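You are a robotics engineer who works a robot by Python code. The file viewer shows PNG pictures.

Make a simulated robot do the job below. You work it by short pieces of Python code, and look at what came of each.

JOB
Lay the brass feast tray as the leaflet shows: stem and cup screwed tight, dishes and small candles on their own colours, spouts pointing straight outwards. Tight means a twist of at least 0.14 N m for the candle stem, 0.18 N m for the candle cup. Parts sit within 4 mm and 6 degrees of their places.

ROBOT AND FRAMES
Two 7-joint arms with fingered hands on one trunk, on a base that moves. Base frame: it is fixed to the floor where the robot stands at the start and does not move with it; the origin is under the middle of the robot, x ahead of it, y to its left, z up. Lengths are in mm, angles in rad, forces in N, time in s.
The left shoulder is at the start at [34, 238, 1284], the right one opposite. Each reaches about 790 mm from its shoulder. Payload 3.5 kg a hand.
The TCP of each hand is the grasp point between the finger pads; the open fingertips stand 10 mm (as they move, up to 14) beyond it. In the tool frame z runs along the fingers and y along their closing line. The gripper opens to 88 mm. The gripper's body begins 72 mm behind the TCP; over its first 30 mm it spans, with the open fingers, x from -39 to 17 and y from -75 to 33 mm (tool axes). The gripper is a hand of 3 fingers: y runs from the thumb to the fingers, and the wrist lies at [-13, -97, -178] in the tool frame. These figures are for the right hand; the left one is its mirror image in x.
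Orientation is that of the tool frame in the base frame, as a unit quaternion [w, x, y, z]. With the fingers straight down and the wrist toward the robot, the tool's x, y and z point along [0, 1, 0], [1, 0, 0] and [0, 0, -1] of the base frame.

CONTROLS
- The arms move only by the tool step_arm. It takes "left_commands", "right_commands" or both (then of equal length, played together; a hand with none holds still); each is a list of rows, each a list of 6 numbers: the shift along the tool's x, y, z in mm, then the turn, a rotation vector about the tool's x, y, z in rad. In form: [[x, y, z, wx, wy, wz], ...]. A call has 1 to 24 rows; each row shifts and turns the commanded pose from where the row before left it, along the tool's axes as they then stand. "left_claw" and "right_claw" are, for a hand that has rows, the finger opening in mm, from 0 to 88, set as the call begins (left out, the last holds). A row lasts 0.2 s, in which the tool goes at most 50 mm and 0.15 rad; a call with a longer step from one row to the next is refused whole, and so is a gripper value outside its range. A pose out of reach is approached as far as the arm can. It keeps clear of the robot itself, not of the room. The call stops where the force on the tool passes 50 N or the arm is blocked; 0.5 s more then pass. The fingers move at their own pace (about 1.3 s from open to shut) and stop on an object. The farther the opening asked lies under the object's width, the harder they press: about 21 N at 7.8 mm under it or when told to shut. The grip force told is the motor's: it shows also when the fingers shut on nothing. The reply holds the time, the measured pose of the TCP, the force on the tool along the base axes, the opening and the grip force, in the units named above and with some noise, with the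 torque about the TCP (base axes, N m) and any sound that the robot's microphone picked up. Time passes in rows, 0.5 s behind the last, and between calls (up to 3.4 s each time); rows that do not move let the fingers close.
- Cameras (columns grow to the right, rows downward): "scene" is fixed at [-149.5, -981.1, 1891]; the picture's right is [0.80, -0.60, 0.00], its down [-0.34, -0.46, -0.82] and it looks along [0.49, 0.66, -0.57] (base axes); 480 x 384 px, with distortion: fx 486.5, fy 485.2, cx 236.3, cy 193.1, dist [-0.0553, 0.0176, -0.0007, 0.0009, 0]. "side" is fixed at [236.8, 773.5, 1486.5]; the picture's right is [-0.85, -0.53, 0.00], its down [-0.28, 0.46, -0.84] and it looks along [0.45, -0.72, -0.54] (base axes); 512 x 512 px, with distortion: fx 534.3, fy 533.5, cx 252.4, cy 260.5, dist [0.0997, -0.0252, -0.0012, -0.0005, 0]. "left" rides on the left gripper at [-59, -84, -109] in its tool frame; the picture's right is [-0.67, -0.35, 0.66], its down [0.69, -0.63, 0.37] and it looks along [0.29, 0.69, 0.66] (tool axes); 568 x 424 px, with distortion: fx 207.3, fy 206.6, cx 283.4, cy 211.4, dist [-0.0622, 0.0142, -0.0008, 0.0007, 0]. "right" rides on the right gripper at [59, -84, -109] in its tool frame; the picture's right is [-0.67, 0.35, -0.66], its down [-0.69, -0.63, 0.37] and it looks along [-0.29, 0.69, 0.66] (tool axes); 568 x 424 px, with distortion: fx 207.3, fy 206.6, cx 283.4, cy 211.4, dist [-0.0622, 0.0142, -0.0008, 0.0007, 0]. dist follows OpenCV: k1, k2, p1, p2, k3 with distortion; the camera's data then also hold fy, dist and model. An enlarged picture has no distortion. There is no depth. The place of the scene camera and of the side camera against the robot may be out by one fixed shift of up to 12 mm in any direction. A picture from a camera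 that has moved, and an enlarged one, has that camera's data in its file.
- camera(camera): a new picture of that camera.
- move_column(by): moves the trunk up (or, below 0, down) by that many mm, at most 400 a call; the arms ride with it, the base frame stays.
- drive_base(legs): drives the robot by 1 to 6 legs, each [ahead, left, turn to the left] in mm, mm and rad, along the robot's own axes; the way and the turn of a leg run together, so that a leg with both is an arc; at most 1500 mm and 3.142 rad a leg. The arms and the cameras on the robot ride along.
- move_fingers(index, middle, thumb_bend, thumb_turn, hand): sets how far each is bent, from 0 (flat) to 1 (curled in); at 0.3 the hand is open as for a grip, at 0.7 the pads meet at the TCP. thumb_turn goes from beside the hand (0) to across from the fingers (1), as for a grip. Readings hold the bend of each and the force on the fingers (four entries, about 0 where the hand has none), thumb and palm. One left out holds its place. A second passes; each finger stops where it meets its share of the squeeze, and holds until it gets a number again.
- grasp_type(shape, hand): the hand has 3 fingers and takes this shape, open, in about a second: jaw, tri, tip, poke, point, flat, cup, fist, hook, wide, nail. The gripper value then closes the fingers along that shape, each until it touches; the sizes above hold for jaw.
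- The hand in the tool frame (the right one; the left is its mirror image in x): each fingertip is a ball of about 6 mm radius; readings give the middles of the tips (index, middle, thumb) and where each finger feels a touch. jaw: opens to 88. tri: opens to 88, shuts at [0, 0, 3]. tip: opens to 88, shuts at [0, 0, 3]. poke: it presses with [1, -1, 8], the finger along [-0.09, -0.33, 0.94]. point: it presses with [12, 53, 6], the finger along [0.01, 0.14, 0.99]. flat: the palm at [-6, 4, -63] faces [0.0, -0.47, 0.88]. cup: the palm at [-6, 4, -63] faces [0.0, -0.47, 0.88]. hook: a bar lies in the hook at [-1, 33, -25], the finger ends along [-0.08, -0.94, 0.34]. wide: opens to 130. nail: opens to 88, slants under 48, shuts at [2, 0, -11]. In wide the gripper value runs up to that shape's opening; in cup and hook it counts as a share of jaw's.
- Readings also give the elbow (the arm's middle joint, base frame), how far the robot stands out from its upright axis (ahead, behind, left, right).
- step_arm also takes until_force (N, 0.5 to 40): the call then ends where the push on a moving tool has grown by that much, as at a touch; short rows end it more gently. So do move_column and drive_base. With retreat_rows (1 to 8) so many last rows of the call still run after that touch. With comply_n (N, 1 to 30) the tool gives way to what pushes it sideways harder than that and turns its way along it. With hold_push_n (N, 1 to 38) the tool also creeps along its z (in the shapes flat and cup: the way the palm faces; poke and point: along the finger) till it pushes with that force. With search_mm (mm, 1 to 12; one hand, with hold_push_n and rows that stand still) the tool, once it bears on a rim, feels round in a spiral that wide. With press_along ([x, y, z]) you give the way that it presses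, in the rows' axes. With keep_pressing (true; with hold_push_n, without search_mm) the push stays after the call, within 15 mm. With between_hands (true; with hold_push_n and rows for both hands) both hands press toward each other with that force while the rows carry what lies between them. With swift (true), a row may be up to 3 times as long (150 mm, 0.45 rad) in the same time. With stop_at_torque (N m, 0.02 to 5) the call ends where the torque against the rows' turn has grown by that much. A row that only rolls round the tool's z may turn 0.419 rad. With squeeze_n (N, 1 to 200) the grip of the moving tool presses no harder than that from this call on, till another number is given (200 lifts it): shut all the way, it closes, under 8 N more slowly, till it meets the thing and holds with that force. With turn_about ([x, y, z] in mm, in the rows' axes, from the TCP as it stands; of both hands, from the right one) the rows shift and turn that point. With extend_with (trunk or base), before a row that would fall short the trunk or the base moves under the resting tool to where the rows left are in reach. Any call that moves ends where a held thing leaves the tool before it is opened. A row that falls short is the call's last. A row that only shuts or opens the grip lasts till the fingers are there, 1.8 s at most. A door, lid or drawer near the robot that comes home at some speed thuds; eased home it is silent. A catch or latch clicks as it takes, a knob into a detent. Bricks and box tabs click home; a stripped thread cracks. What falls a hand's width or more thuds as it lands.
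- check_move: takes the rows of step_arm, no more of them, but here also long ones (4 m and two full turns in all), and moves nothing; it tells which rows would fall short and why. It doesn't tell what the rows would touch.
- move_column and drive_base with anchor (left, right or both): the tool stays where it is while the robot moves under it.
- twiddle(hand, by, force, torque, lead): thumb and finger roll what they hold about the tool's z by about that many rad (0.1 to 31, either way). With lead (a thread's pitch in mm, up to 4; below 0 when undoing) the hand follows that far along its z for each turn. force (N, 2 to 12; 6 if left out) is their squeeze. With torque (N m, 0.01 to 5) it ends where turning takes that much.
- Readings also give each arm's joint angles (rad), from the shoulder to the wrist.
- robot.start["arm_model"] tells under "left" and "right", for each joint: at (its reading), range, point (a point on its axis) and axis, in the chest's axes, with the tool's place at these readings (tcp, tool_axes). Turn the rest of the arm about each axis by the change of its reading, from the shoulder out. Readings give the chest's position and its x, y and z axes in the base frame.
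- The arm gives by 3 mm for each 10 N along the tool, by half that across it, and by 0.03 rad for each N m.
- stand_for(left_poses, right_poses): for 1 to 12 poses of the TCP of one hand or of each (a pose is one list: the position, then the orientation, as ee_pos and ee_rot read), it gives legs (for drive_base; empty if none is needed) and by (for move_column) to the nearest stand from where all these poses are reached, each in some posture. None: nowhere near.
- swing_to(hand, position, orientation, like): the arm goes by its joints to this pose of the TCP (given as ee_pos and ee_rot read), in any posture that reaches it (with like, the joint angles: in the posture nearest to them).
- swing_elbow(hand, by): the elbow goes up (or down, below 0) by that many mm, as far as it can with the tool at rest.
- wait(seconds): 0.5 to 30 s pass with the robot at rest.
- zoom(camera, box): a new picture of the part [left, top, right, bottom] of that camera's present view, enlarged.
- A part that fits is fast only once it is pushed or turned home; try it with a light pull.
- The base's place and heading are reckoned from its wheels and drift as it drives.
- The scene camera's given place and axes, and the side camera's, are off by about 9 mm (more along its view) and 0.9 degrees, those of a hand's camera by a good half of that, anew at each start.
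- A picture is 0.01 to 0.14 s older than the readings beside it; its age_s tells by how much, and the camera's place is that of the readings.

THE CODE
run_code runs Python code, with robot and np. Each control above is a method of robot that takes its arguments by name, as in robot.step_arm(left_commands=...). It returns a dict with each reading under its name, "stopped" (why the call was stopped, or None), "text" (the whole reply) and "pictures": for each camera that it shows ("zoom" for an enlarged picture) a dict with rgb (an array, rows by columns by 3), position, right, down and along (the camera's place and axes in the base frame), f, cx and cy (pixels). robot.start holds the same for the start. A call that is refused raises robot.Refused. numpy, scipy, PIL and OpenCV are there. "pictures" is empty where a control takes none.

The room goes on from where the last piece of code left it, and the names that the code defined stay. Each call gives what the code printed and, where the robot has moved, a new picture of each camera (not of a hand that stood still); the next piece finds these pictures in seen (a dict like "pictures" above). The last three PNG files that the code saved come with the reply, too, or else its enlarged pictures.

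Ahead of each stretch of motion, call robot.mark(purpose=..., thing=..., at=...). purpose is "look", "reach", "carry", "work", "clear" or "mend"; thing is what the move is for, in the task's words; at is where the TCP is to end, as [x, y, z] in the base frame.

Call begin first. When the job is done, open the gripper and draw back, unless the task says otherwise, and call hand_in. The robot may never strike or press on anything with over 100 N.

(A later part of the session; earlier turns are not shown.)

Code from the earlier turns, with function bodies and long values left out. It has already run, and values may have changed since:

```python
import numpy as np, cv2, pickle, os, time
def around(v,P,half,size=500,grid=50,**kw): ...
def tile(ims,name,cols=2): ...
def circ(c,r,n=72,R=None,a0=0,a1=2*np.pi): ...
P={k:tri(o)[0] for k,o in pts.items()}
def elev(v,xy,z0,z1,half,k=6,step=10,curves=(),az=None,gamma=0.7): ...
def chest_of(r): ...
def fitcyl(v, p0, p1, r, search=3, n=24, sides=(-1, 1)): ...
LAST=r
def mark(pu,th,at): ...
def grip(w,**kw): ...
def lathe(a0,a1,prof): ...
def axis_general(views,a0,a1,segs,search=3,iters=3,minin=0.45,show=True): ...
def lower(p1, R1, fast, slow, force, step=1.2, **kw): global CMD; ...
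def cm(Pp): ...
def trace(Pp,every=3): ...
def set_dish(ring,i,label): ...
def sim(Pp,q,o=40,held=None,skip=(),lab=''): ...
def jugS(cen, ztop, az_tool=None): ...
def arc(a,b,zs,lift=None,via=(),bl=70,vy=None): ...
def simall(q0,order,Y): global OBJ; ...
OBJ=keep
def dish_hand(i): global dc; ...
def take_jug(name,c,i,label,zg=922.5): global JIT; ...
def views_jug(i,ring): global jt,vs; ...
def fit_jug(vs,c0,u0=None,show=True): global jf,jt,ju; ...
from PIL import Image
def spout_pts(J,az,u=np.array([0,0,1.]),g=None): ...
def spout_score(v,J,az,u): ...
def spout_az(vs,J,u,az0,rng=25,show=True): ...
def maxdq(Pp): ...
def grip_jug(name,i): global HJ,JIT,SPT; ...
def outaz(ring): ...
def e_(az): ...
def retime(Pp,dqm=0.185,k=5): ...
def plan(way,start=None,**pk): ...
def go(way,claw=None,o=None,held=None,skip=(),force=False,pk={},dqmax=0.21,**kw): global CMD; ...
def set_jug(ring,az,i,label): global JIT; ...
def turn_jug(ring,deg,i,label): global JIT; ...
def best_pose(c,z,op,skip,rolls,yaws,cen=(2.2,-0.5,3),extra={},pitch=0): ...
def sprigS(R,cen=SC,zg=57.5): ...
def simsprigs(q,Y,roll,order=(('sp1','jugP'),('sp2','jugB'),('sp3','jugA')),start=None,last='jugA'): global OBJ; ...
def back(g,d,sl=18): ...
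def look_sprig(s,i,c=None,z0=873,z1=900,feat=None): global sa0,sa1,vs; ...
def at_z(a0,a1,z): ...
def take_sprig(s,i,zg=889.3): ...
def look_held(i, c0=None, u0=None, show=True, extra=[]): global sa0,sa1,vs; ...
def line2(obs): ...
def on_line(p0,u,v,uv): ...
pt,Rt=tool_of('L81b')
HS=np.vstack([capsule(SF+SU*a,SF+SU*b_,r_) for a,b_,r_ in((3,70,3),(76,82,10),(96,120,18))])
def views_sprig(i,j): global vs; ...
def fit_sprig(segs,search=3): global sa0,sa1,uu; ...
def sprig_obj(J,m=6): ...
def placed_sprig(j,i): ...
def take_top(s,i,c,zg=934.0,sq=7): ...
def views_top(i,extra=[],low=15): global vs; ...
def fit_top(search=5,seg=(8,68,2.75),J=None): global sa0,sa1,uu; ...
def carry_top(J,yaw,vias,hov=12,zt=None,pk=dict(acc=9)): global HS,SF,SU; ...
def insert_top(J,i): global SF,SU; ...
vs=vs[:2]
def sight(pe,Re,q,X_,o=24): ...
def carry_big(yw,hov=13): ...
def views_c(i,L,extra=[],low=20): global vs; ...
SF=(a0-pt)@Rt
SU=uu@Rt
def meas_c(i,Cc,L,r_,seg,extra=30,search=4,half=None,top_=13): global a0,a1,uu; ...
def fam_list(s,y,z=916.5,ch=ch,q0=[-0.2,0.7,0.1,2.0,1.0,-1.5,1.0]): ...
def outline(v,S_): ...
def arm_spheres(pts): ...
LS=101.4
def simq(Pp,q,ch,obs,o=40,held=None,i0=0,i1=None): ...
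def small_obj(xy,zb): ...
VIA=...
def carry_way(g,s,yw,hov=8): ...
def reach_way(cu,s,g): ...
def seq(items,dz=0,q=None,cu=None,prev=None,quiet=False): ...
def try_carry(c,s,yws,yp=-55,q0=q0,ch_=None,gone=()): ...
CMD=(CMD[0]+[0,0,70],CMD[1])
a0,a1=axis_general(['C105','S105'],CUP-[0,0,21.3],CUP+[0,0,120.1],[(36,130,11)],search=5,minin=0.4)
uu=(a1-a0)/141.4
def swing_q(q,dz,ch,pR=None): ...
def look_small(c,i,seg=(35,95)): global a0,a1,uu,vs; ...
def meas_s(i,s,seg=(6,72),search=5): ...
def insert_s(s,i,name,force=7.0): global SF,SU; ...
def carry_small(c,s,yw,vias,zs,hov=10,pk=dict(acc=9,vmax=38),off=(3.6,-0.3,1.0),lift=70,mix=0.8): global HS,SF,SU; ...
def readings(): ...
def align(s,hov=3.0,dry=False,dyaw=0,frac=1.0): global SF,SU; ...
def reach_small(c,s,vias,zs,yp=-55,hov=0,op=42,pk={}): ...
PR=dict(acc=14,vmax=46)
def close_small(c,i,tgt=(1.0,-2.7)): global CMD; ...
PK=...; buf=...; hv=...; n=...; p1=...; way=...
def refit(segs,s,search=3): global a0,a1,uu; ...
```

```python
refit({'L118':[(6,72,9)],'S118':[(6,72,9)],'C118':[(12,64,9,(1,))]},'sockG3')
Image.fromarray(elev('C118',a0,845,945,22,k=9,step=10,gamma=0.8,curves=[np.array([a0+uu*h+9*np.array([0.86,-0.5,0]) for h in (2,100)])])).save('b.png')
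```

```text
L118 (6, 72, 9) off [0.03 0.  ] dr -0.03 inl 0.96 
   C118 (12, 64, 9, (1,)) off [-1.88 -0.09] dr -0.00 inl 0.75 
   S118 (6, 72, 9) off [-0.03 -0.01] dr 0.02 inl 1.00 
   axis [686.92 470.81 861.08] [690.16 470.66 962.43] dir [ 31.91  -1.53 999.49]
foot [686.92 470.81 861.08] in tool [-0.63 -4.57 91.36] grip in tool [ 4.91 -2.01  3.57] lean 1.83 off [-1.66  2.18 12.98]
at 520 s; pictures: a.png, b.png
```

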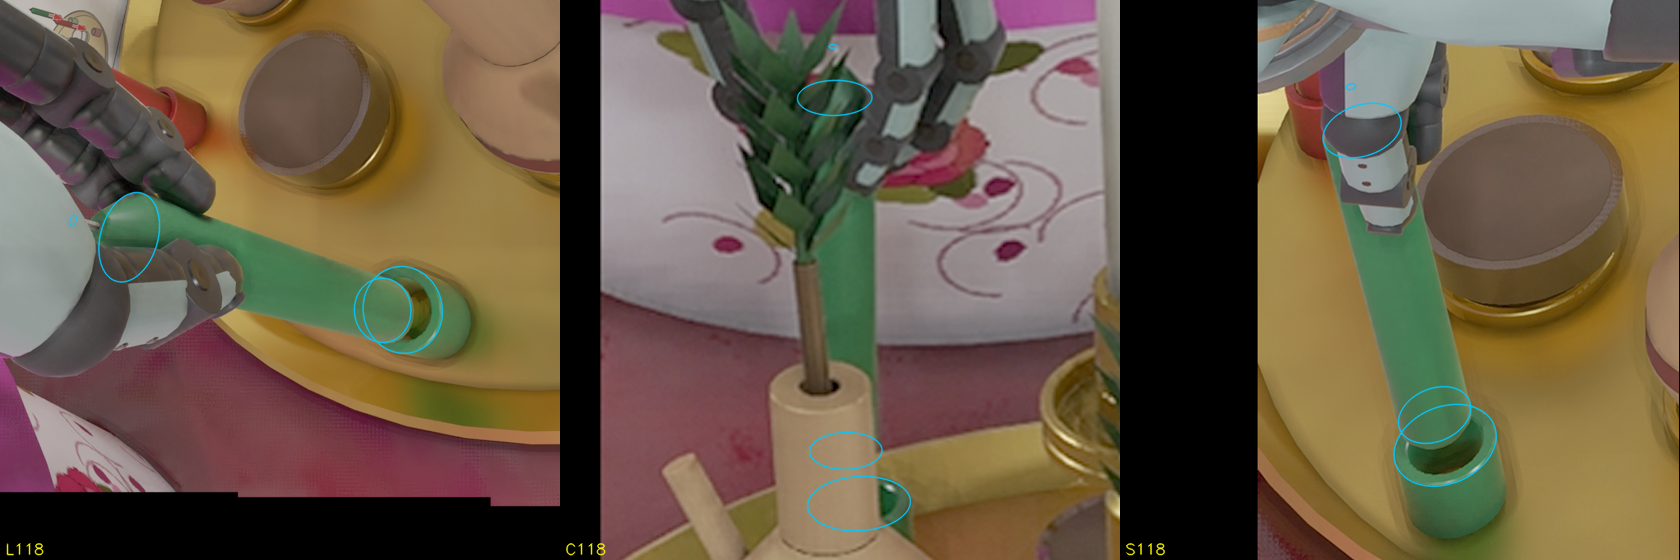

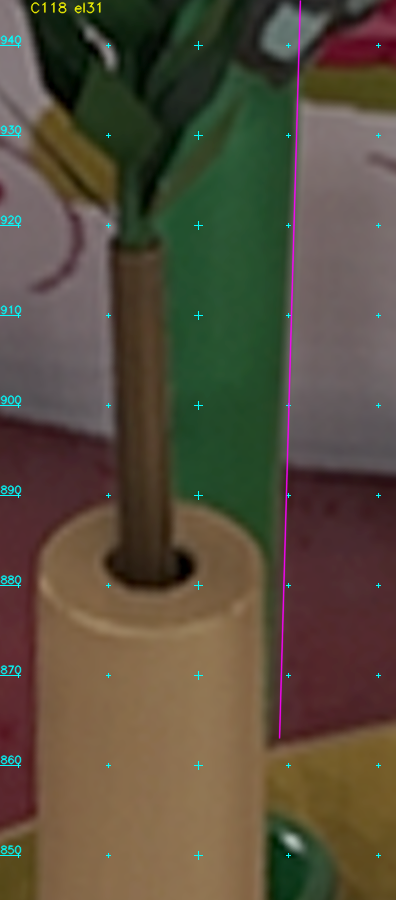

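```python
align('sockG3'); views_c(119,LS+13,[P['sockG3']+np.array(x) for x in([22,0,-25],[-22,0,-25],[0,22,-25],[0,-22,-25])])
a0=pt+Rt@SF; a1=a0+Rt@SU*LS; print('predicted off',a0-P['sockG3'])
refit({'L119':[(6,72,9)],'S119':[(6,72,9)],'C119':[]},'sockG3')
```

```text
move [ -1.25  -2.04 -10.01]
n1 ok1 h:31/sjugB/1 a:73/sjugB/1 lim(0.83, 6) q6>1.94 dq0.11 elb[ 413  341 1103] q[-0.   0.6  1.5  1.1  1.4 -1.9 -1. ]
rows 3 ik True {'hand': (33.1, 'sjugB', 'row3', 74), 'arm': (81.9, 'sjugB', 'row3', 6), 'held': (999,)} end elbow [ 413.94  343.61 1104.51] q [-0.05  0.56  1.5   1.17  1.43 -2.03 -0.84]
   max dq 0.02
t 521.9 stop: None | p [687.  462.4 942.2] yaw -47.8 zaxis [  61.55   23.78 -997.82] | F [0.7, -0.3, -0.4] T [0.01, 0.0, 0.02] | open 7.3 grip 8.8 [2.0, 6.3, 0.0, 0.0, 7.8, 0.0]
   tips [[-5.8, 6.1, 3.2], [9.8, 10.4, 3.8], [0.2, -13.0, 2.6]] elbow [411.6, 344.5, 1102.4] q [-0.058, 0.55, 1.508, 1.183, 1.445, -2.03, -0.841] chest [100.6, 56.0, 1343.5]
    left_touch: [[-2.4, 3.4, 3.7], [7.5, 7.3, 4.1], [0.5, -10.4, 3.5]]
   !! left joints allow a turn about the tool's z of: [1.047, -3.84]
   err [-2.94 -0.29 -2.28] [3.07 1.13 3.84]
L119 n,med,max,dp: 7 0.16 0.3 [-1.05  1.12 -0.41] [-0.47  0.09 -0.17] ['sockG3', 'sockR3', 'sockG2', 'sockR1']
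   tool [686.63 463.45 942.41] z [  61.66   22.45 -997.84] read-tool [ 0.37 -1.05 -0.21] cmd-tool [ 3.31 -0.76  2.08]
predicted off [ 0.15 -0.18  2.99]
   L119 (6, 72, 9) off [-0.01  0.  ] dr -0.01 inl 0.94 
   S119 (6, 72, 9) off [ 0.01 -0.02] dr -0.02 inl 1.00 
   axis [689.45 469.76 851.11] [690.19 467.84 952.49] dir [  7.34 -18.87 999.79]
foot [689.45 469.76 851.11] in tool [ 0.77 -5.05 91.42] grip in tool [ 5.48 -1.2   3.63] lean 1.16 off [0.87 1.12 3.01]
at 522 s; pictures: scene, left, side, a.png
```

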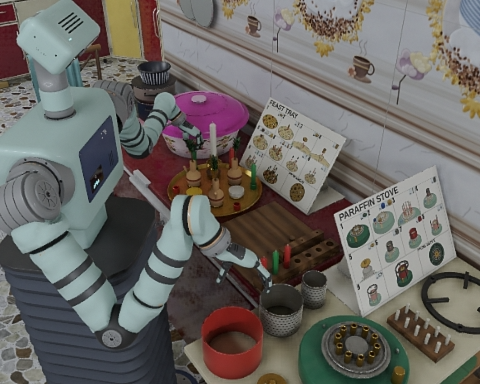

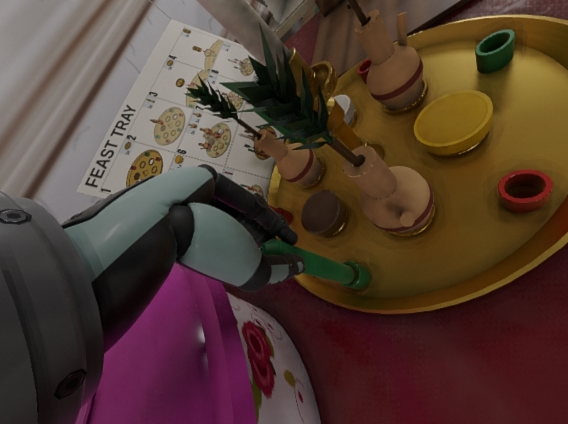

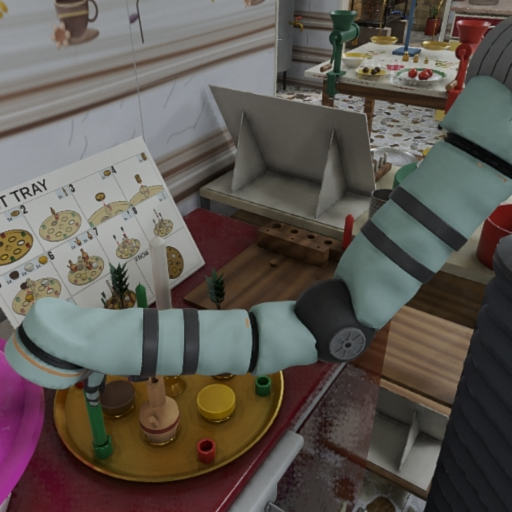

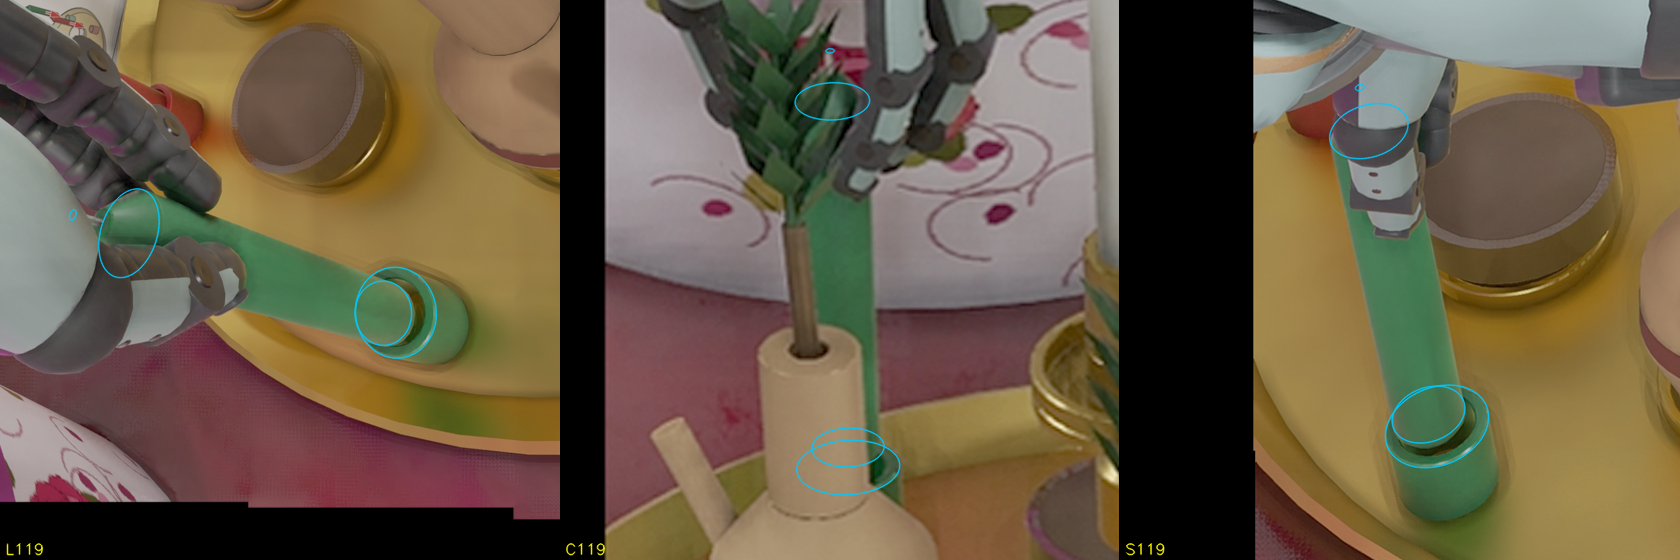

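```python
print(fitcyl('C119',a0+uu*8,a0+uu*64,9,2,sides=(1,)))
ims=[elev('C119',a0,835,935,20,k=7,step=10,gamma=0.8,curves=[np.array([a0+uu*h+9*np.array([0.86,-0.5,0]) for h in (2,100)]),circ(P['sockG3'],12.85)])]
for v in ('L119','S119'): ims.append(around(v,a0,18,size=700,grid=0,gamma=0.6,curves=lathe(a0,a1,[(9,2)])+[circ(P['sockG3'],9.45),circ(P['sockG3'],12.85)]))
tile(ims,'a',3)
```

```text
{'q0': array([689.12, 469.83, 859.11]), 'q1': array([689.03, 469.07, 915.11]), 'e': array([ 0.87, -0.5 , -0.02]), 'C': array([-127.58, -975.47, 1879.21]), 'dr': np.float64(1.7521443745733806e-08), 'inl': np.float64(0.625), 'off': array([-0.45, -1.03]), 'view': 'C119', 'mmpx': np.float64(0.658492210315102)}
at 522 s; pictures: none, as the robot has not moved
```

View /workdir/runs/start0/a.png

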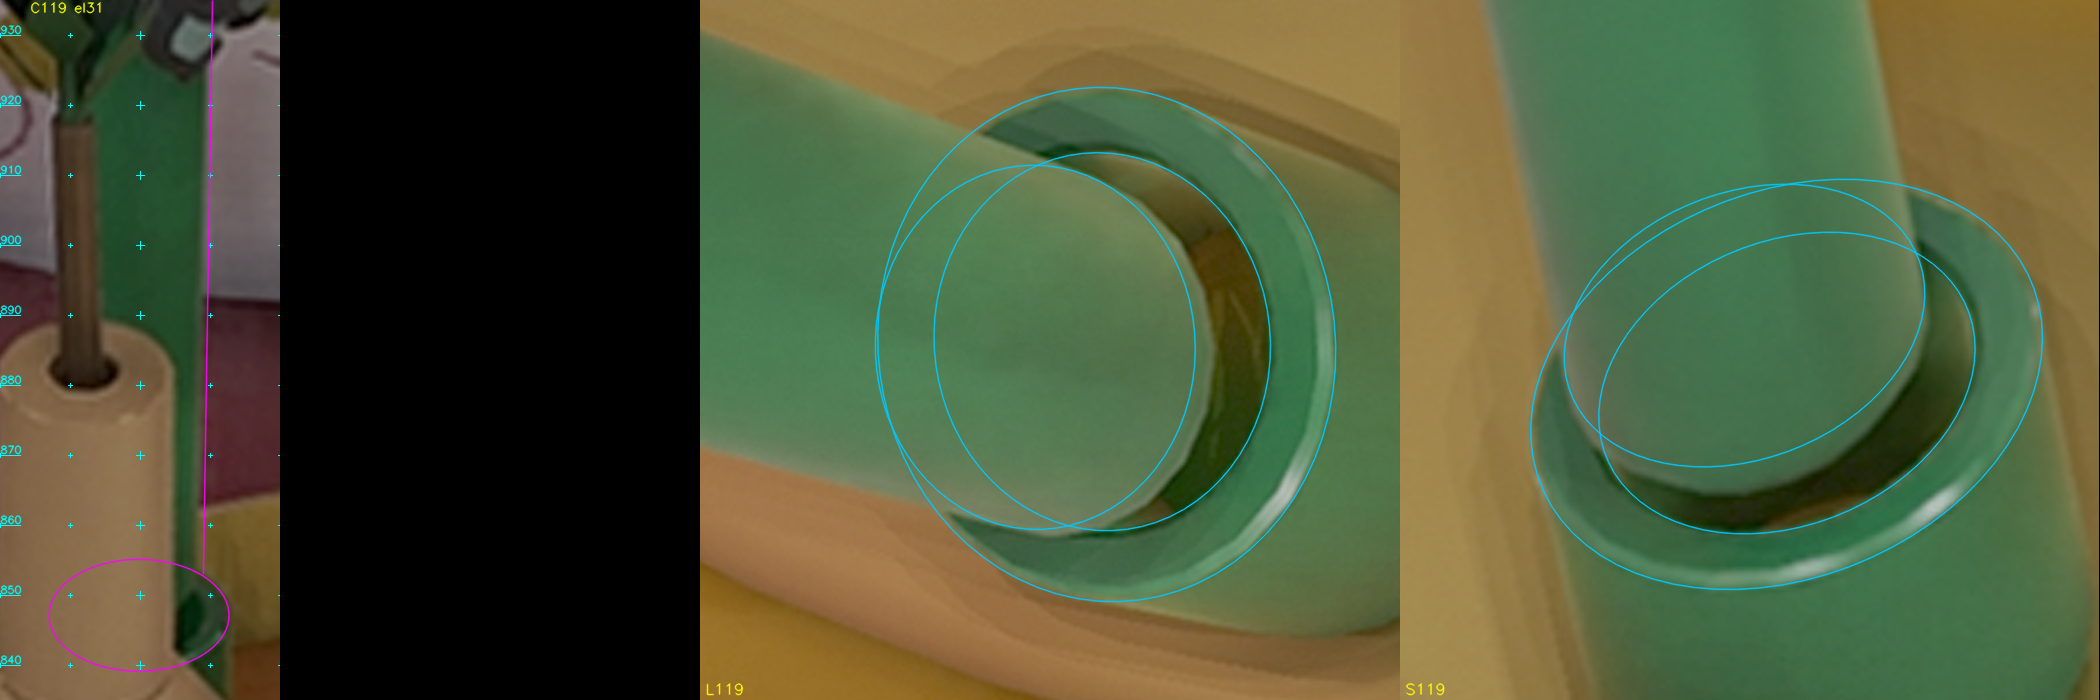

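```python
dd=np.array([-0.55,0.3,0]); a0=a0+dd; a1=a1+dd; SF=(a0-pt)@Rt; SU=uu@Rt; s='sockG3'
d=np.r_[(P[s]-at_z(a0,a1,a0[2]+4))[:2],-0.5]; hh=a0[2]-P[s][2]+21; print(d)
mark('work','small green candle',CMD[0]+d-[0,0,hh-1]); r=lower(CMD[0]+d,CMD[1],0,hh+7,7.0,step=1.7)
views_c(120,LS+13,[P['sockG3']+np.array(x) for x in([22,0,-25],[-22,0,-25],[0,22,-25],[0,-22,-25])])
a0=pt+Rt@SF; a1=a0+Rt@SU*LS; print('predicted off',a0-P['sockG3'])
refit({'L120':[(28,72,9)],'S120':[(28,72,9)],'C120':[]},'sockG3')
```

```text
[-0.35 -1.35 -0.5 ]
t 526.4 stop: stopped in row 20 (left hand): the force on the tool changed by as much as was asked; the commanded pose now lies on the row's line, as far along as the tool got | p [687.2 462.5 918.1] yaw -47.8 zaxis [  61.55   23.78 -997.82] | F [-0.4, 0.0, 2.8] T [0.01, -0.02, 0.02] | open 8.2 grip 12.0 [3.9, 9.3, 0.0, 0.1, 11.8, 0.1]
   tips [[-5.2, 5.8, 4.0], [12.1, 8.8, 4.7], [-1.2, -11.9, 2.4]] elbow [410.4, 338.0, 1103.4] q [-0.04, 0.546, 1.52, 1.107, 1.381, -1.955, -0.942] chest [100.7, 56.2, 1342.4]
    left_touch: [[-1.2, 4.7, 3.5], [8.8, 6.0, 3.6], [0.9, -9.0, 1.3]]
   !! left joints allow a turn about the tool's z of: [0.873, -3.84]
   !! stopped in row 20 (left hand): the force on the tool changed by as much as was asked; the commanded pose now lies on the row's line, as far along as the tool got
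   err [-2.4   1.16  5.13] [3.07 1.13 3.84]
L120 n,med,max,dp: 5 0.09 0.1 [ 0.04  0.17 -0.09] [ 0.61 -0.17 -0.83] ['sockG3', 'sockR3', 'sockG2', 'sockR1']
   tool [687.17 462.01 918.18] z [  61.75   22.72 -997.83] read-tool [ 0.03  0.49 -0.08] cmd-tool [ 2.43 -0.67  2.2 ]
predicted off [  0.87   0.02 -21.22]
   L120 (28, 72, 9) off [ 0.01 -0.  ] dr -0.09 inl 0.98 
   S120 (28, 72, 9) off [-0.01 -0.01] dr -0.10 inl 0.98 
   axis [688.94 469.04 826.9 ] [690.59 466.73 928.26] dir [ 16.29 -22.69 999.61]
foot [688.94 469.04 826.9 ] in tool [ 0.45 -6.27 91.35] grip in tool [ 5.54 -1.67  3.62] lean 1.60 off [  0.35   0.4  -21.2 ]
at 526 s; pictures: scene, left, side, a.png
```

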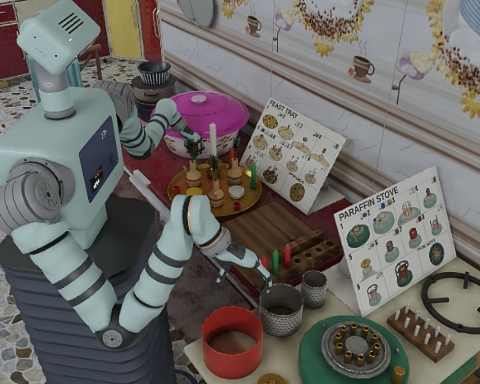

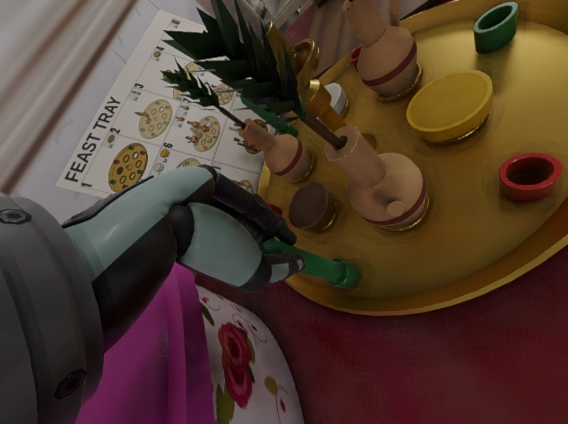

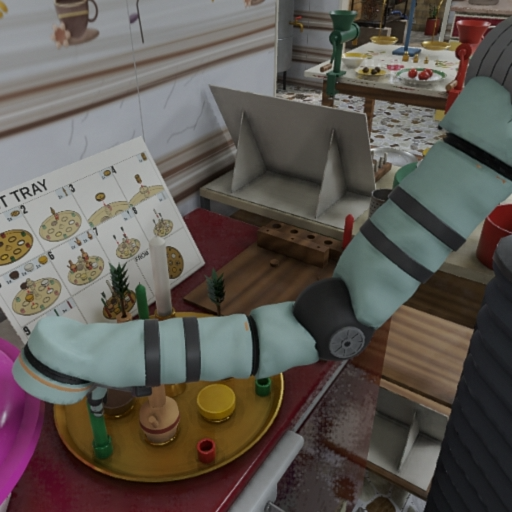

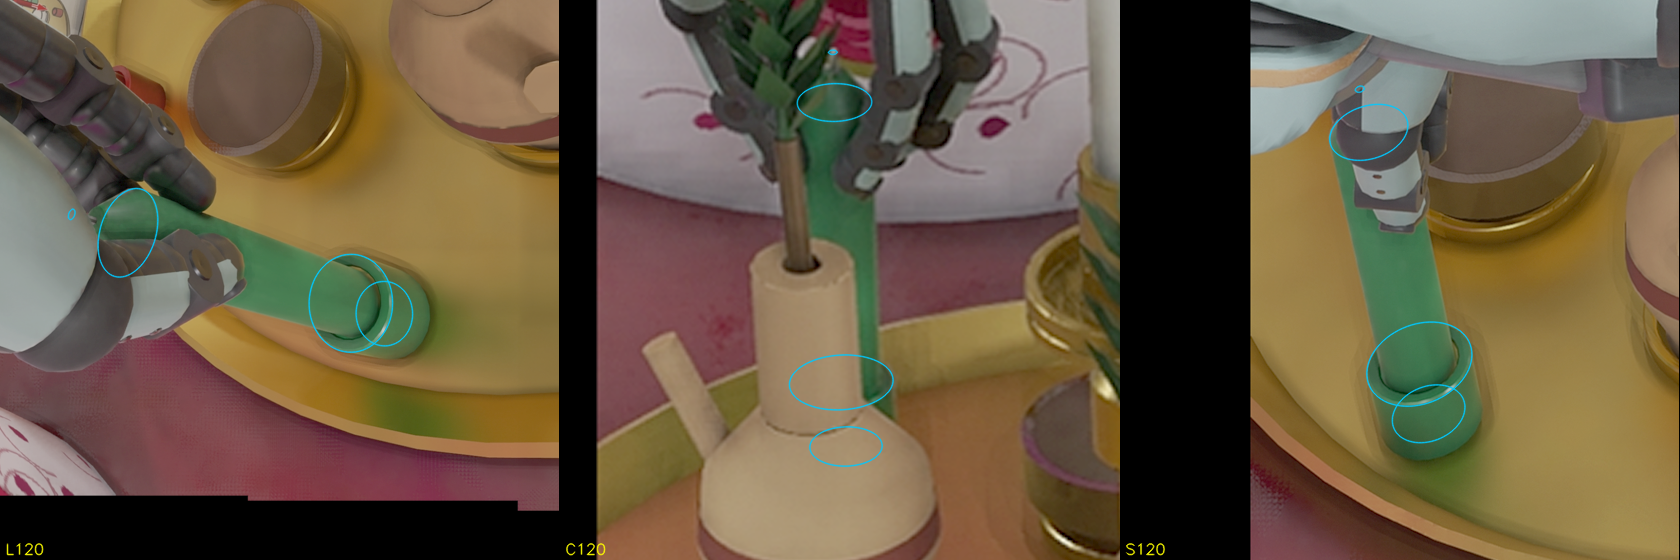

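```python
CEN=(2.2,-2.4,3); OFF=np.array([3.2,-0.2,2.2])
way,gg,q=reach_small('c3','sockG3',[[605,385,1100],[603,170,1085]],1100,pk=PR)
VIA['sockR3']=([[548,250,995]],990)
try_carry('c3','sockR3',(-75,-65,-55),q0=q,ch_=chest_of(LAST))
```

```text
n25 ok1 h:16/c2/25 a:71/sjugB/0 lim(0.12, 4) q6>1.38 dq0.19 elb[ 367  101 1065] q[ 0.3 -0.1  0.1  1.5  0.4 -1.4  0.2] maxdq 0.19
   to the two candles [7, 7, 12, 34, 72, 113, 143, 161, 179, 201, 225, 253, 283, 314, 298, 258, 217, 177, 137, 99, 65, 42, 26, 10, 8, 8]
   to the rest [29, 29, 29, 31, 38, 47, 54, 49, 31, 28, 50, 49, 51, 63, 87, 119, 153, 181, 146, 110, 81, 62, 33, 18, 16, 15]
every row is in reach
[(689, 461, 920), (689, 461, 929), (689, 461, 950), (689, 461, 983), (689, 461, 1025), (687, 459, 1067), (667, 441, 1093), (641, 415, 1099), (619, 380, 1098), (607, 339, 1096), (604, 297, 1093), (603, 254, 1090), (603, 211, 1086), (603, 169, 1081), (604, 127, 1073), (606, 85, 1064), (607, 44, 1054), (609, 2, 1044), (610, -39, 1034), (612, -80, 1024), (613, -121, 1013), (615, -160, 999), (615, -185, 975), (615, -186, 949), (615, -186, 933), (615, -186, 926)]
sockR3 -75 n20 ok1 h:22/sjugB/20 a:84/sjugB/20 c:26/sockR3/17 lim(0.25, 4) q6>1.58 dq0.13 elb[ 283  376 1093] q[-0.5  0.3  1.1  1.6  1.9 -2.1 -0.9]
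sockR3 -65 n20 ok1 h:21/sjugB/18 a:92/sjugB/20 c:26/sockR3/17 lim(0.22, 4) q6>1.58 dq0.13 elb[ 269  368 1089] q[-0.5  0.3  1.1  1.6  1.8 -2.  -0.8]
sockR3 -55 n20 ok1 h:21/sjugB/18 a:100/sjugB/20 c:26/sockR3/17 lim(0.19, 4) q6>1.58 dq0.13 elb[ 254  360 1085] q[-0.5  0.2  1.1  1.7  1.7 -1.9 -0.7]
at 526 s; pictures: scene, side
```

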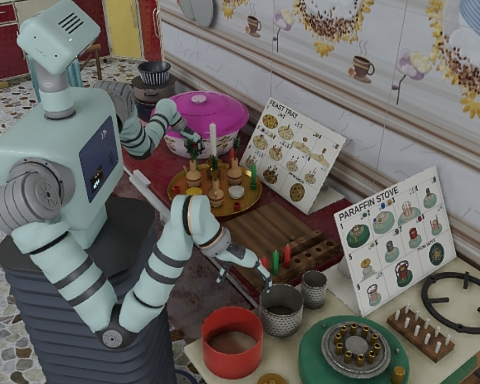

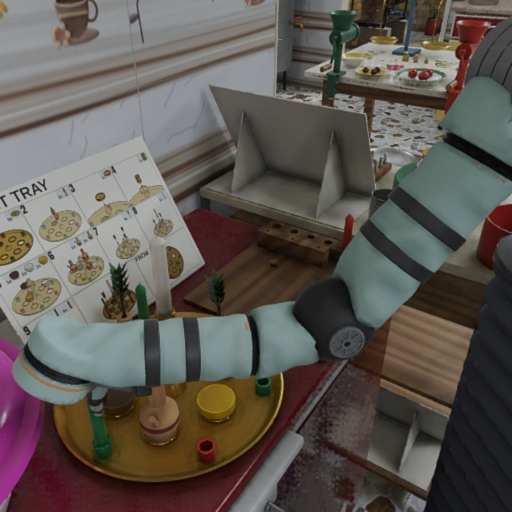

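```python
PR=dict(acc=16,vmax=49)
way,gg,q=reach_small('c3','sockG3',[[640,385,1138],[636,200,1125]],1130,pk=PR)
```

```text
n24 ok1 h:16/c2/24 a:71/sjugB/0 lim(0.2, 4) q6>1.36 dq0.19 elb[ 388  121 1065] q[ 0.3  0.  -0.   1.5  0.5 -1.4  0.3] maxdq 0.19
   to the two candles [7, 7, 15, 41, 81, 126, 165, 185, 202, 222, 247, 275, 306, 335, 292, 248, 204, 161, 118, 79, 49, 32, 12, 8, 8]
   to the rest [29, 29, 29, 33, 39, 57, 77, 55, 31, 20, 46, 76, 76, 82, 106, 138, 174, 171, 131, 96, 71, 38, 20, 16, 15]
every row is in reach
[(689, 461, 920), (689, 461, 930), (689, 461, 954), (689, 461, 991), (689, 461, 1035), (689, 460, 1080), (679, 445, 1118), (661, 414, 1133), (646, 373, 1135), (640, 328, 1133), (637, 283, 1130), (636, 237, 1125), (635, 193, 1118), (633, 148, 1107), (631, 105, 1093), (628, 61, 1079), (626, 18, 1065), (624, -24, 1051), (622, -67, 1037), (619, -111, 1022), (617, -152, 1006), (616, -182, 981), (615, -186, 952), (615, -186, 933), (615, -186, 926)]
at 526 s; pictures: scene, side
```

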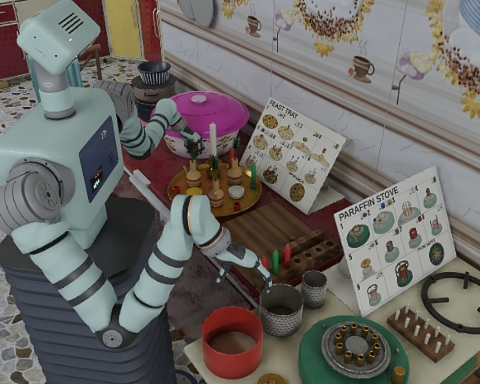

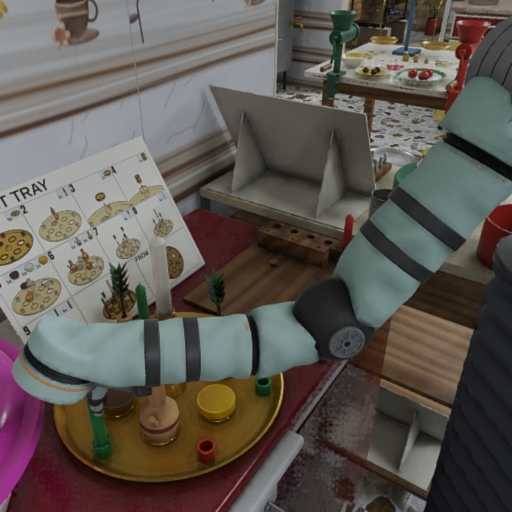

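```python
way,gg,q=reach_small('c3','sockG3',[[628,385,1140],[626,200,1128]],1128,pk=PR)
n=len(plan(way,**PR))-1
if n<=24:
    mark('clear','small green candle',CMD[0]+[0,0,60]); grip(42)
    mark('reach','small red candle',gg[0]); r=go(way,skip=('c3','psockG3'),o=42,pk=PR)
    look_small('c3',121,seg=(32,80))
```

```text
n24 ok1 h:16/c2/24 a:71/sjugB/0 lim(0.16, 4) q6>1.36 dq0.19 elb[ 390  122 1066] q[ 0.3  0.1 -0.   1.5  0.5 -1.4  0.3] maxdq 0.19
   to the two candles [7, 7, 15, 42, 82, 127, 166, 187, 205, 226, 250, 278, 308, 338, 294, 250, 206, 162, 120, 80, 50, 32, 12, 8, 8]
   to the rest [29, 29, 29, 33, 39, 58, 76, 57, 37, 29, 50, 83, 80, 86, 107, 139, 174, 172, 131, 96, 71, 38, 20, 16, 15]
every row is in reach
[(689, 461, 920), (689, 461, 930), (689, 461, 954), (689, 461, 992), (689, 461, 1036), (689, 460, 1081), (676, 445, 1119), (655, 416, 1133), (637, 377, 1136), (629, 332, 1136), (626, 286, 1133), (626, 241, 1128), (625, 195, 1121), (624, 151, 1110), (623, 107, 1096), (622, 64, 1082), (621, 20, 1067), (620, -22, 1053), (619, -66, 1038), (617, -109, 1023), (616, -151, 1007), (616, -182, 982), (615, -186, 952), (615, -186, 933), (615, -186, 926)]
t 527.9 stop: None | p [686.8 461.9 916.8] yaw -47.8 zaxis [  62.27   21.91 -997.82] | F [0.6, -0.1, -0.1] T [-0.02, -0.02, -0.01] | open 41.2 grip 0.0 [0.0, 0.0, 0.1, 0.1, 0.0, 0.0]
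   tips [[-5.0, 25.2, 2.7], [10.0, 27.3, 3.3], [0.0, -28.1, 2.0]] elbow [410.4, 338.0, 1103.4] q [-0.04, 0.545, 1.52, 1.107, 1.381, -1.953, -0.942] chest [100.8, 56.3, 1342.4]
    left_mean force: [-0.11, -0.07, 0.86]
   !! left joints allow a turn about the tool's z of: [0.873, -3.84]
rows 24 ik True {'hand': (18.0, 'c2', 'row24', 15), 'arm': (70.2, 'sjugB', 'row0', 6), 'held': (999,)} end elbow [ 392.81  122.11 1066.52] q [ 0.33  0.06 -0.04  1.5   0.51 -1.37  0.33]
   max dq 0.19
t 533.7 stop: None | p [ 613.  -187.4  922.3] yaw -55.1 zaxis [   4.42   -0.71 -999.99] | F [-0.3, -0.3, 0.9] T [0.01, 0.02, -0.01] | open 41.3 grip 0.0 [0.0, 0.0, 0.1, 0.0, 0.0, 0.0]
   tips [[-5.0, 25.2, 2.7], [10.0, 27.3, 3.3], [0.0, -28.1, 2.0]] elbow [421.2, 147.4, 1070.8] q [0.323, 0.213, -0.211, 1.518, 0.581, -1.326, 0.483] chest [101.9, 54.0, 1342.9]
   !! left joints allow a turn about the tool's z of: [1.745, -0.873]
   err [-2.96 -0.45 -3.9 ] [-0.7  -4.42 -1.52]
   (no features) tool [ 613.84 -187.13  922.67] cmd-tool [2.12 0.18 3.53]
   L121 (32, 80, 9) off [ 0.02 -0.01] dr -0.06 inl 0.77 
   C121 (32, 80, 9) off [-0.02 -0.01] dr 0.07 inl 0.81 
   axis [ 612.47 -183.68  831.6 ] [ 612.71 -183.59  933.  ] dir [   2.37    0.87 1000.  ]
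axis at grip height in tool [ 1.05 -3.56  1.66] foot in tool [ 0.42 -3.91 91.06] lean 0.14
at 534 s; pictures: scene, left, side, a.png
```

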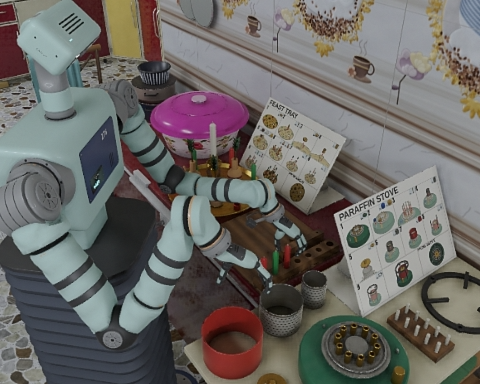

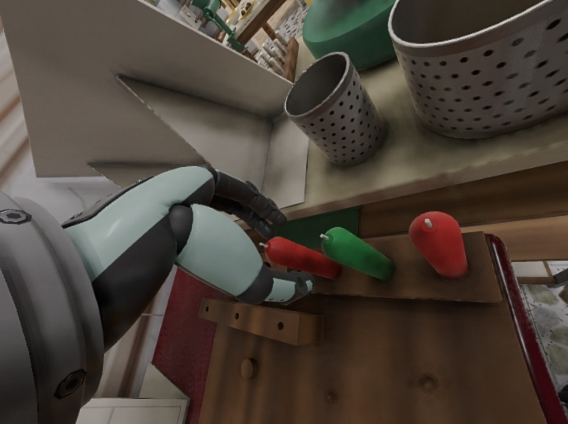

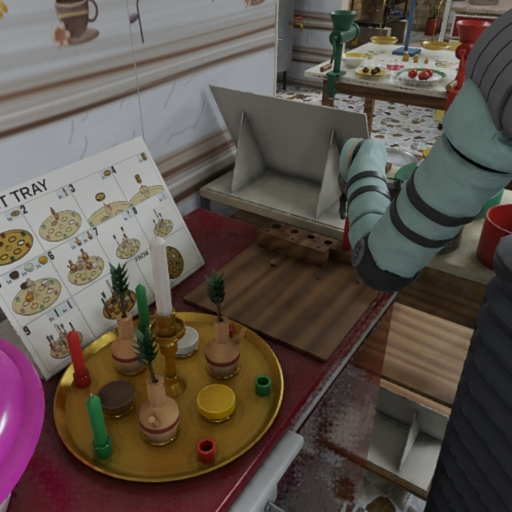

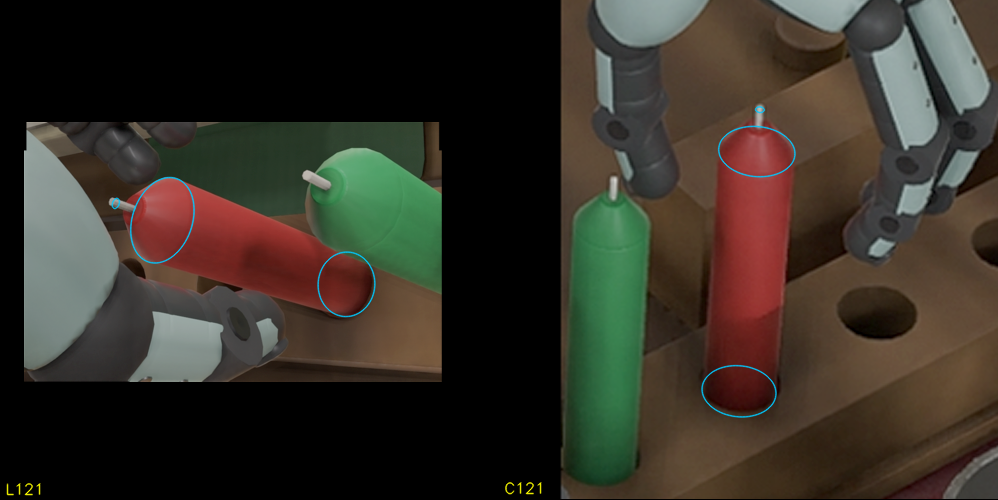

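```python
close_small('c3',122,tgt=(1.0,-3.0))
SF_AIR=np.array([-1.3,-3.2]); SU_AIR=np.array([0.068,0.012,-1.0]); SU_AIR/=np.linalg.norm(SU_AIR)
PK=dict(acc=11,vmax=42)
for yw in (-75,-62): way,p1=carry_small('c3','sockR3',yw,[[545,215,995]],990,pk=PK,mix=0.9)
```

```text
trim [ 0.05 -0.56]
t 536.7 stop: None | p [ 612.9 -187.4  922.3] yaw -55.1 zaxis [   4.42   -0.71 -999.99] | F [-0.4, 0.5, -0.5] T [0.0, -0.03, 0.02] | open 10.2 grip 7.5 [4.8, 3.5, 0.0, 0.0, 7.8, 0.0]
   tips [[-5.2, 11.3, 2.6], [8.9, 9.4, 4.9], [-0.8, -12.9, 3.4]] elbow [421.2, 147.4, 1070.8] q [0.323, 0.213, -0.211, 1.518, 0.581, -1.326, 0.483] chest [101.9, 54.0, 1342.9]
    left_mean force: [0.06, 0.03, 0.05]
    left_touch: [[-4.6, 7.8, 2.9], [6.1, 7.0, 2.6], [-0.9, -8.8, 3.2]]
   !! left joints allow a turn about the tool's z of: [1.745, -0.873]
   (no features) tool [ 613.8  -187.13  922.67] cmd-tool [2.17 0.18 3.53]
   L122 (32, 72, 9) off [ 0.02 -0.03] dr -0.06 inl 0.71 
   C122 (32, 72, 9) off [-0.03  0.03] dr 0.10 inl 1.00 
   axis [ 612.39 -183.63  831.61] [ 613.96 -186.75  932.95] dir [ 15.5  -30.78 999.41]
axis at grip height in tool [ 0.4  -0.63  1.67] foot in tool [ 0.42 -3.97 91.05] lean 1.97
n20 ok1 h:18/c2/0 a:107/sjugB/20 c:36/c2/4 lim(0.22, 4) q6>1.33 dq0.18 elb[ 256  461 1184] q[-0.8  0.6  0.8  1.7  2.1 -1.5 -1.1] maxdq 0.18
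n16 ok1 h:25/sjugB/16 a:107/sjugB/16 lim(0.22, 4) q6>1.33 dq0.18 elb[ 256  462 1185] q[-0.8  0.6  0.8  1.7  2.1 -1.5 -1.1]
  seated: n1 ok1 h:29/sjugB/1 a:91/sjugB/1 lim(0.32, 1) q6>1.48 dq0.09 elb[ 258  449 1166] q[-0.8  0.5  0.7  1.6  2.  -1.5 -1.1]
  sight [66, 30] [26, 12]
every row is in reach
[(615, -186, 926), (615, -186, 934), (615, -186, 953), (614, -180, 981), (608, -145, 995), (601, -104, 995), (594, -63, 995), (587, -22, 995), (579, 17, 995), (572, 58, 995), (565, 99, 995), (558, 140, 995), (552, 181, 994), (549, 222, 994), (549, 264, 993), (552, 305, 992), (556, 345, 991), (558, 376, 986), (560, 392, 971), (560, 393, 956), (560, 393, 950)]
n20 ok1 h:18/c2/0 a:116/sjugB/20 c:36/c2/4 lim(0.18, 4) q6>1.25 dq0.17 elb[ 235  457 1184] q[-0.9  0.5  0.8  1.7  1.9 -1.3 -0.9] maxdq 0.17
n16 ok1 h:24/sjugB/16 a:116/sjugB/16 lim(0.19, 4) q6>1.24 dq0.17 elb[ 236  458 1185] q[-0.9  0.5  0.8  1.7  1.9 -1.3 -0.9]
  seated: n1 ok1 h:28/sjugB/1 a:101/sjugB/1 lim(0.28, 1) q6>1.30 dq0.09 elb[ 237  445 1166] q[-0.8  0.5  0.7  1.7  1.9 -1.3 -1. ]
  sight [67, 42] [29, 14]
every row is in reach
[(615, -186, 926), (615, -186, 934), (615, -186, 953), (614, -180, 981), (608, -145, 995), (601, -104, 995), (594, -64, 995), (587, -23, 995), (579, 17, 995), (572, 58, 995), (565, 99, 995), (558, 139, 995), (552, 181, 994), (550, 222, 994), (550, 263, 993), (553, 305, 992), (556, 344, 991), (559, 376, 986), (560, 392, 971), (561, 392, 956), (561, 392, 950)]
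at 537 s; pictures: scene, left, side, a.png
```

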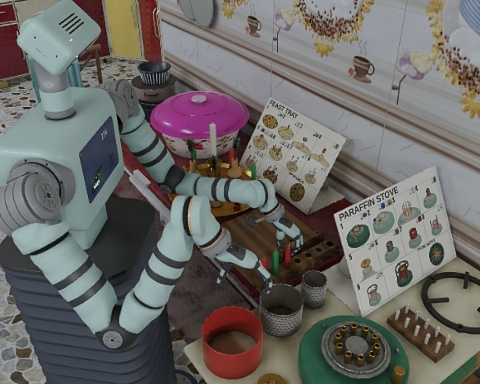

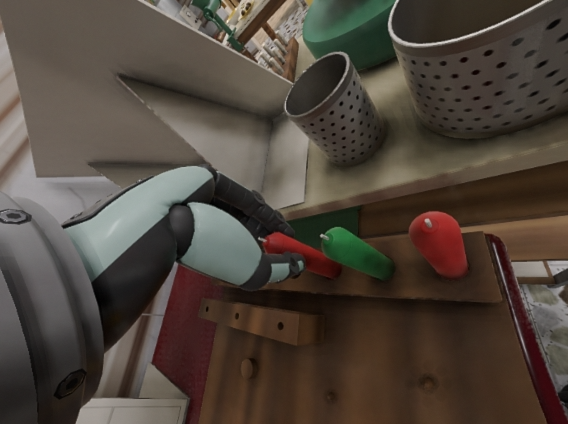

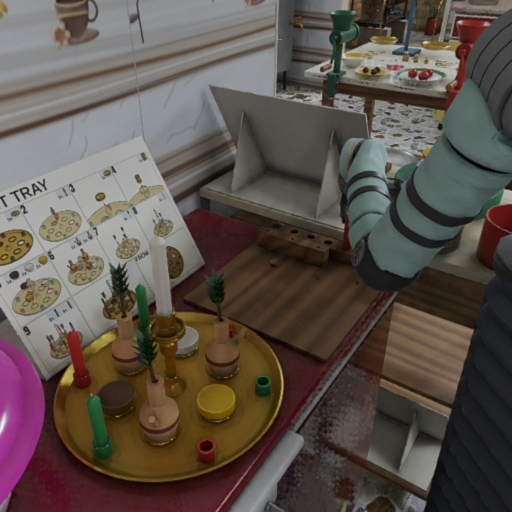

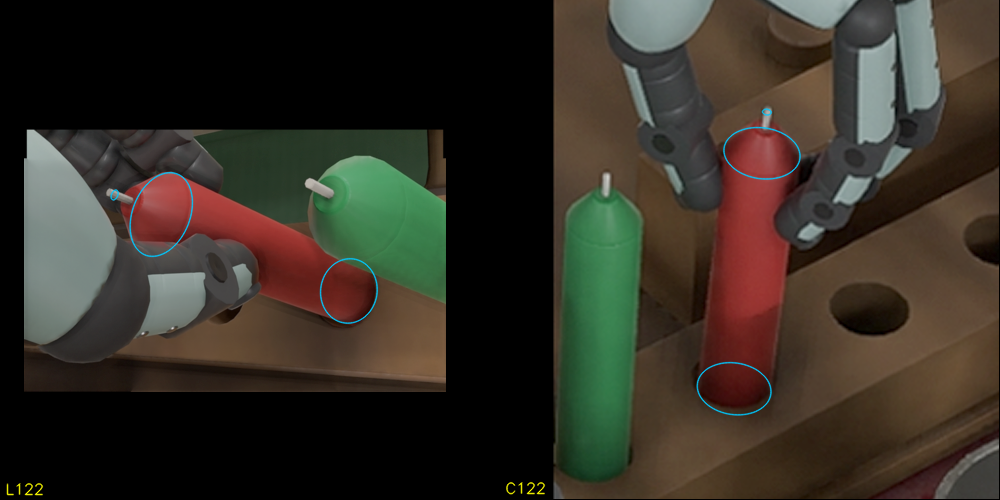

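```python
PK=dict(acc=10,vmax=38)
way,p1=carry_small('c3','sockR3',-70,[[550,215,992]],985,pk=PK,mix=0.5,off=(3.4,-0.6,2.0))
OBJ.pop('c3'); mark('carry','small red candle',p1-[0,0,31]); r=go(way,held=HS,skip=('cblock',),pk=PK,o=22)
meas_s(123,'sockR3',search=6)
```

```text
n22 ok1 h:18/c2/0 a:109/sjugB/22 c:31/c2/4 lim(0.23, 4) q6>1.32 dq0.15 elb[ 253  460 1183] q[-0.8  0.6  0.8  1.7  2.1 -1.5 -1. ] maxdq 0.15
n18 ok1 h:22/sjugB/18 a:109/sjugB/18 lim(0.23, 4) q6>1.32 dq0.15 elb[ 254  460 1183] q[-0.8  0.6  0.8  1.7  2.1 -1.5 -1. ]
  seated: n1 ok1 h:25/sjugB/0 a:93/sjugB/1 lim(0.32, 1) q6>1.45 dq0.09 elb[ 256  447 1165] q[-0.8  0.5  0.7  1.6  2.  -1.5 -1.1]
  sight [68, 36] [29, 16]
every row is in reach
[(615, -186, 926), (615, -186, 933), (615, -186, 950), (615, -184, 976), (610, -156, 994), (605, -120, 995), (599, -84, 995), (593, -47, 994), (587, -11, 994), (581, 24, 993), (575, 60, 993), (569, 96, 993), (563, 132, 992), (558, 169, 992), (555, 205, 991), (553, 242, 990), (554, 278, 989), (556, 315, 988), (558, 350, 986), (560, 377, 982), (561, 393, 969), (561, 393, 956), (561, 393, 951)]
rows 22 ik True {'hand': (18.0, 'c2', 'row0', 14), 'arm': (109.3, 'sjugB', 'row22', 0), 'held': (12.0, 'sockR3', 'row22', 0)} end elbow [ 253.47  459.51 1182.58] q [-0.83  0.58  0.77  1.67  2.06 -1.47 -1.  ]
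   max dq 0.15
t 542.1 stop: None | p [559.4 393.9 948.2] yaw -69.9 zaxis [  44.16   -8.4  -998.99] | F [-0.7, 0.1, -0.3] T [-0.01, -0.01, 0.0] | open 10.8 grip 8.3 [5.4, 3.9, 0.0, 0.1, 8.4, 0.0]
   tips [[-6.0, 10.4, 3.2], [8.9, 9.4, 4.9], [-0.5, -13.0, 1.1]] elbow [248.9, 458.4, 1184.3] q [-0.845, 0.576, 0.754, 1.677, 2.059, -1.438, -1.012] chest [99.3, 56.2, 1342.8]
    left_touch: [[-4.5, 8.7, 2.8], [6.5, 6.4, 3.1], [-0.8, -9.4, 2.9]]
   !! left joints allow a turn about the tool's z of: [3.316, -4.887]
   err [-2.39 -0.06 -2.98] [ 3.1  -3.89  2.61]
L123 n,med,max,dp: 4 0.22 0.3 [0.18 0.38 0.09] [ 0.6   0.13 -0.09] ['sockR2', 'sockG3', 'sockR3', 'sockG2']
   tool [559.42 393.89 948.34] z [  44.37   -7.91 -998.98] read-tool [-0.02  0.01 -0.14] cmd-tool [2.37 0.07 2.83]
   L123 (6, 72, 9) off [0.05 0.03] dr -0.01 inl 0.94 
   C123 (6, 72, 9) off [-0.51 -0.77] dr -0.26 inl 0.75 
   S123 (6, 72, 9) off [-0.12 -0.26] dr -0.13 inl 0.88 
   axis [559.52 393.63 857.3 ] [560.5  393.87 958.7 ] dir [  9.67   2.33 999.95]
foot [559.52 393.63 857.3 ] in tool [-3.53 -1.79 90.95] lean 0.57 off [-0.89 -3.09  9.21]
real arm clearance (np.float64(112.35375900234581), 'sjugB') hand (np.float64(24.379679821618986), 'sjugB')
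at 542 s; pictures: scene, left, side, a.png
```

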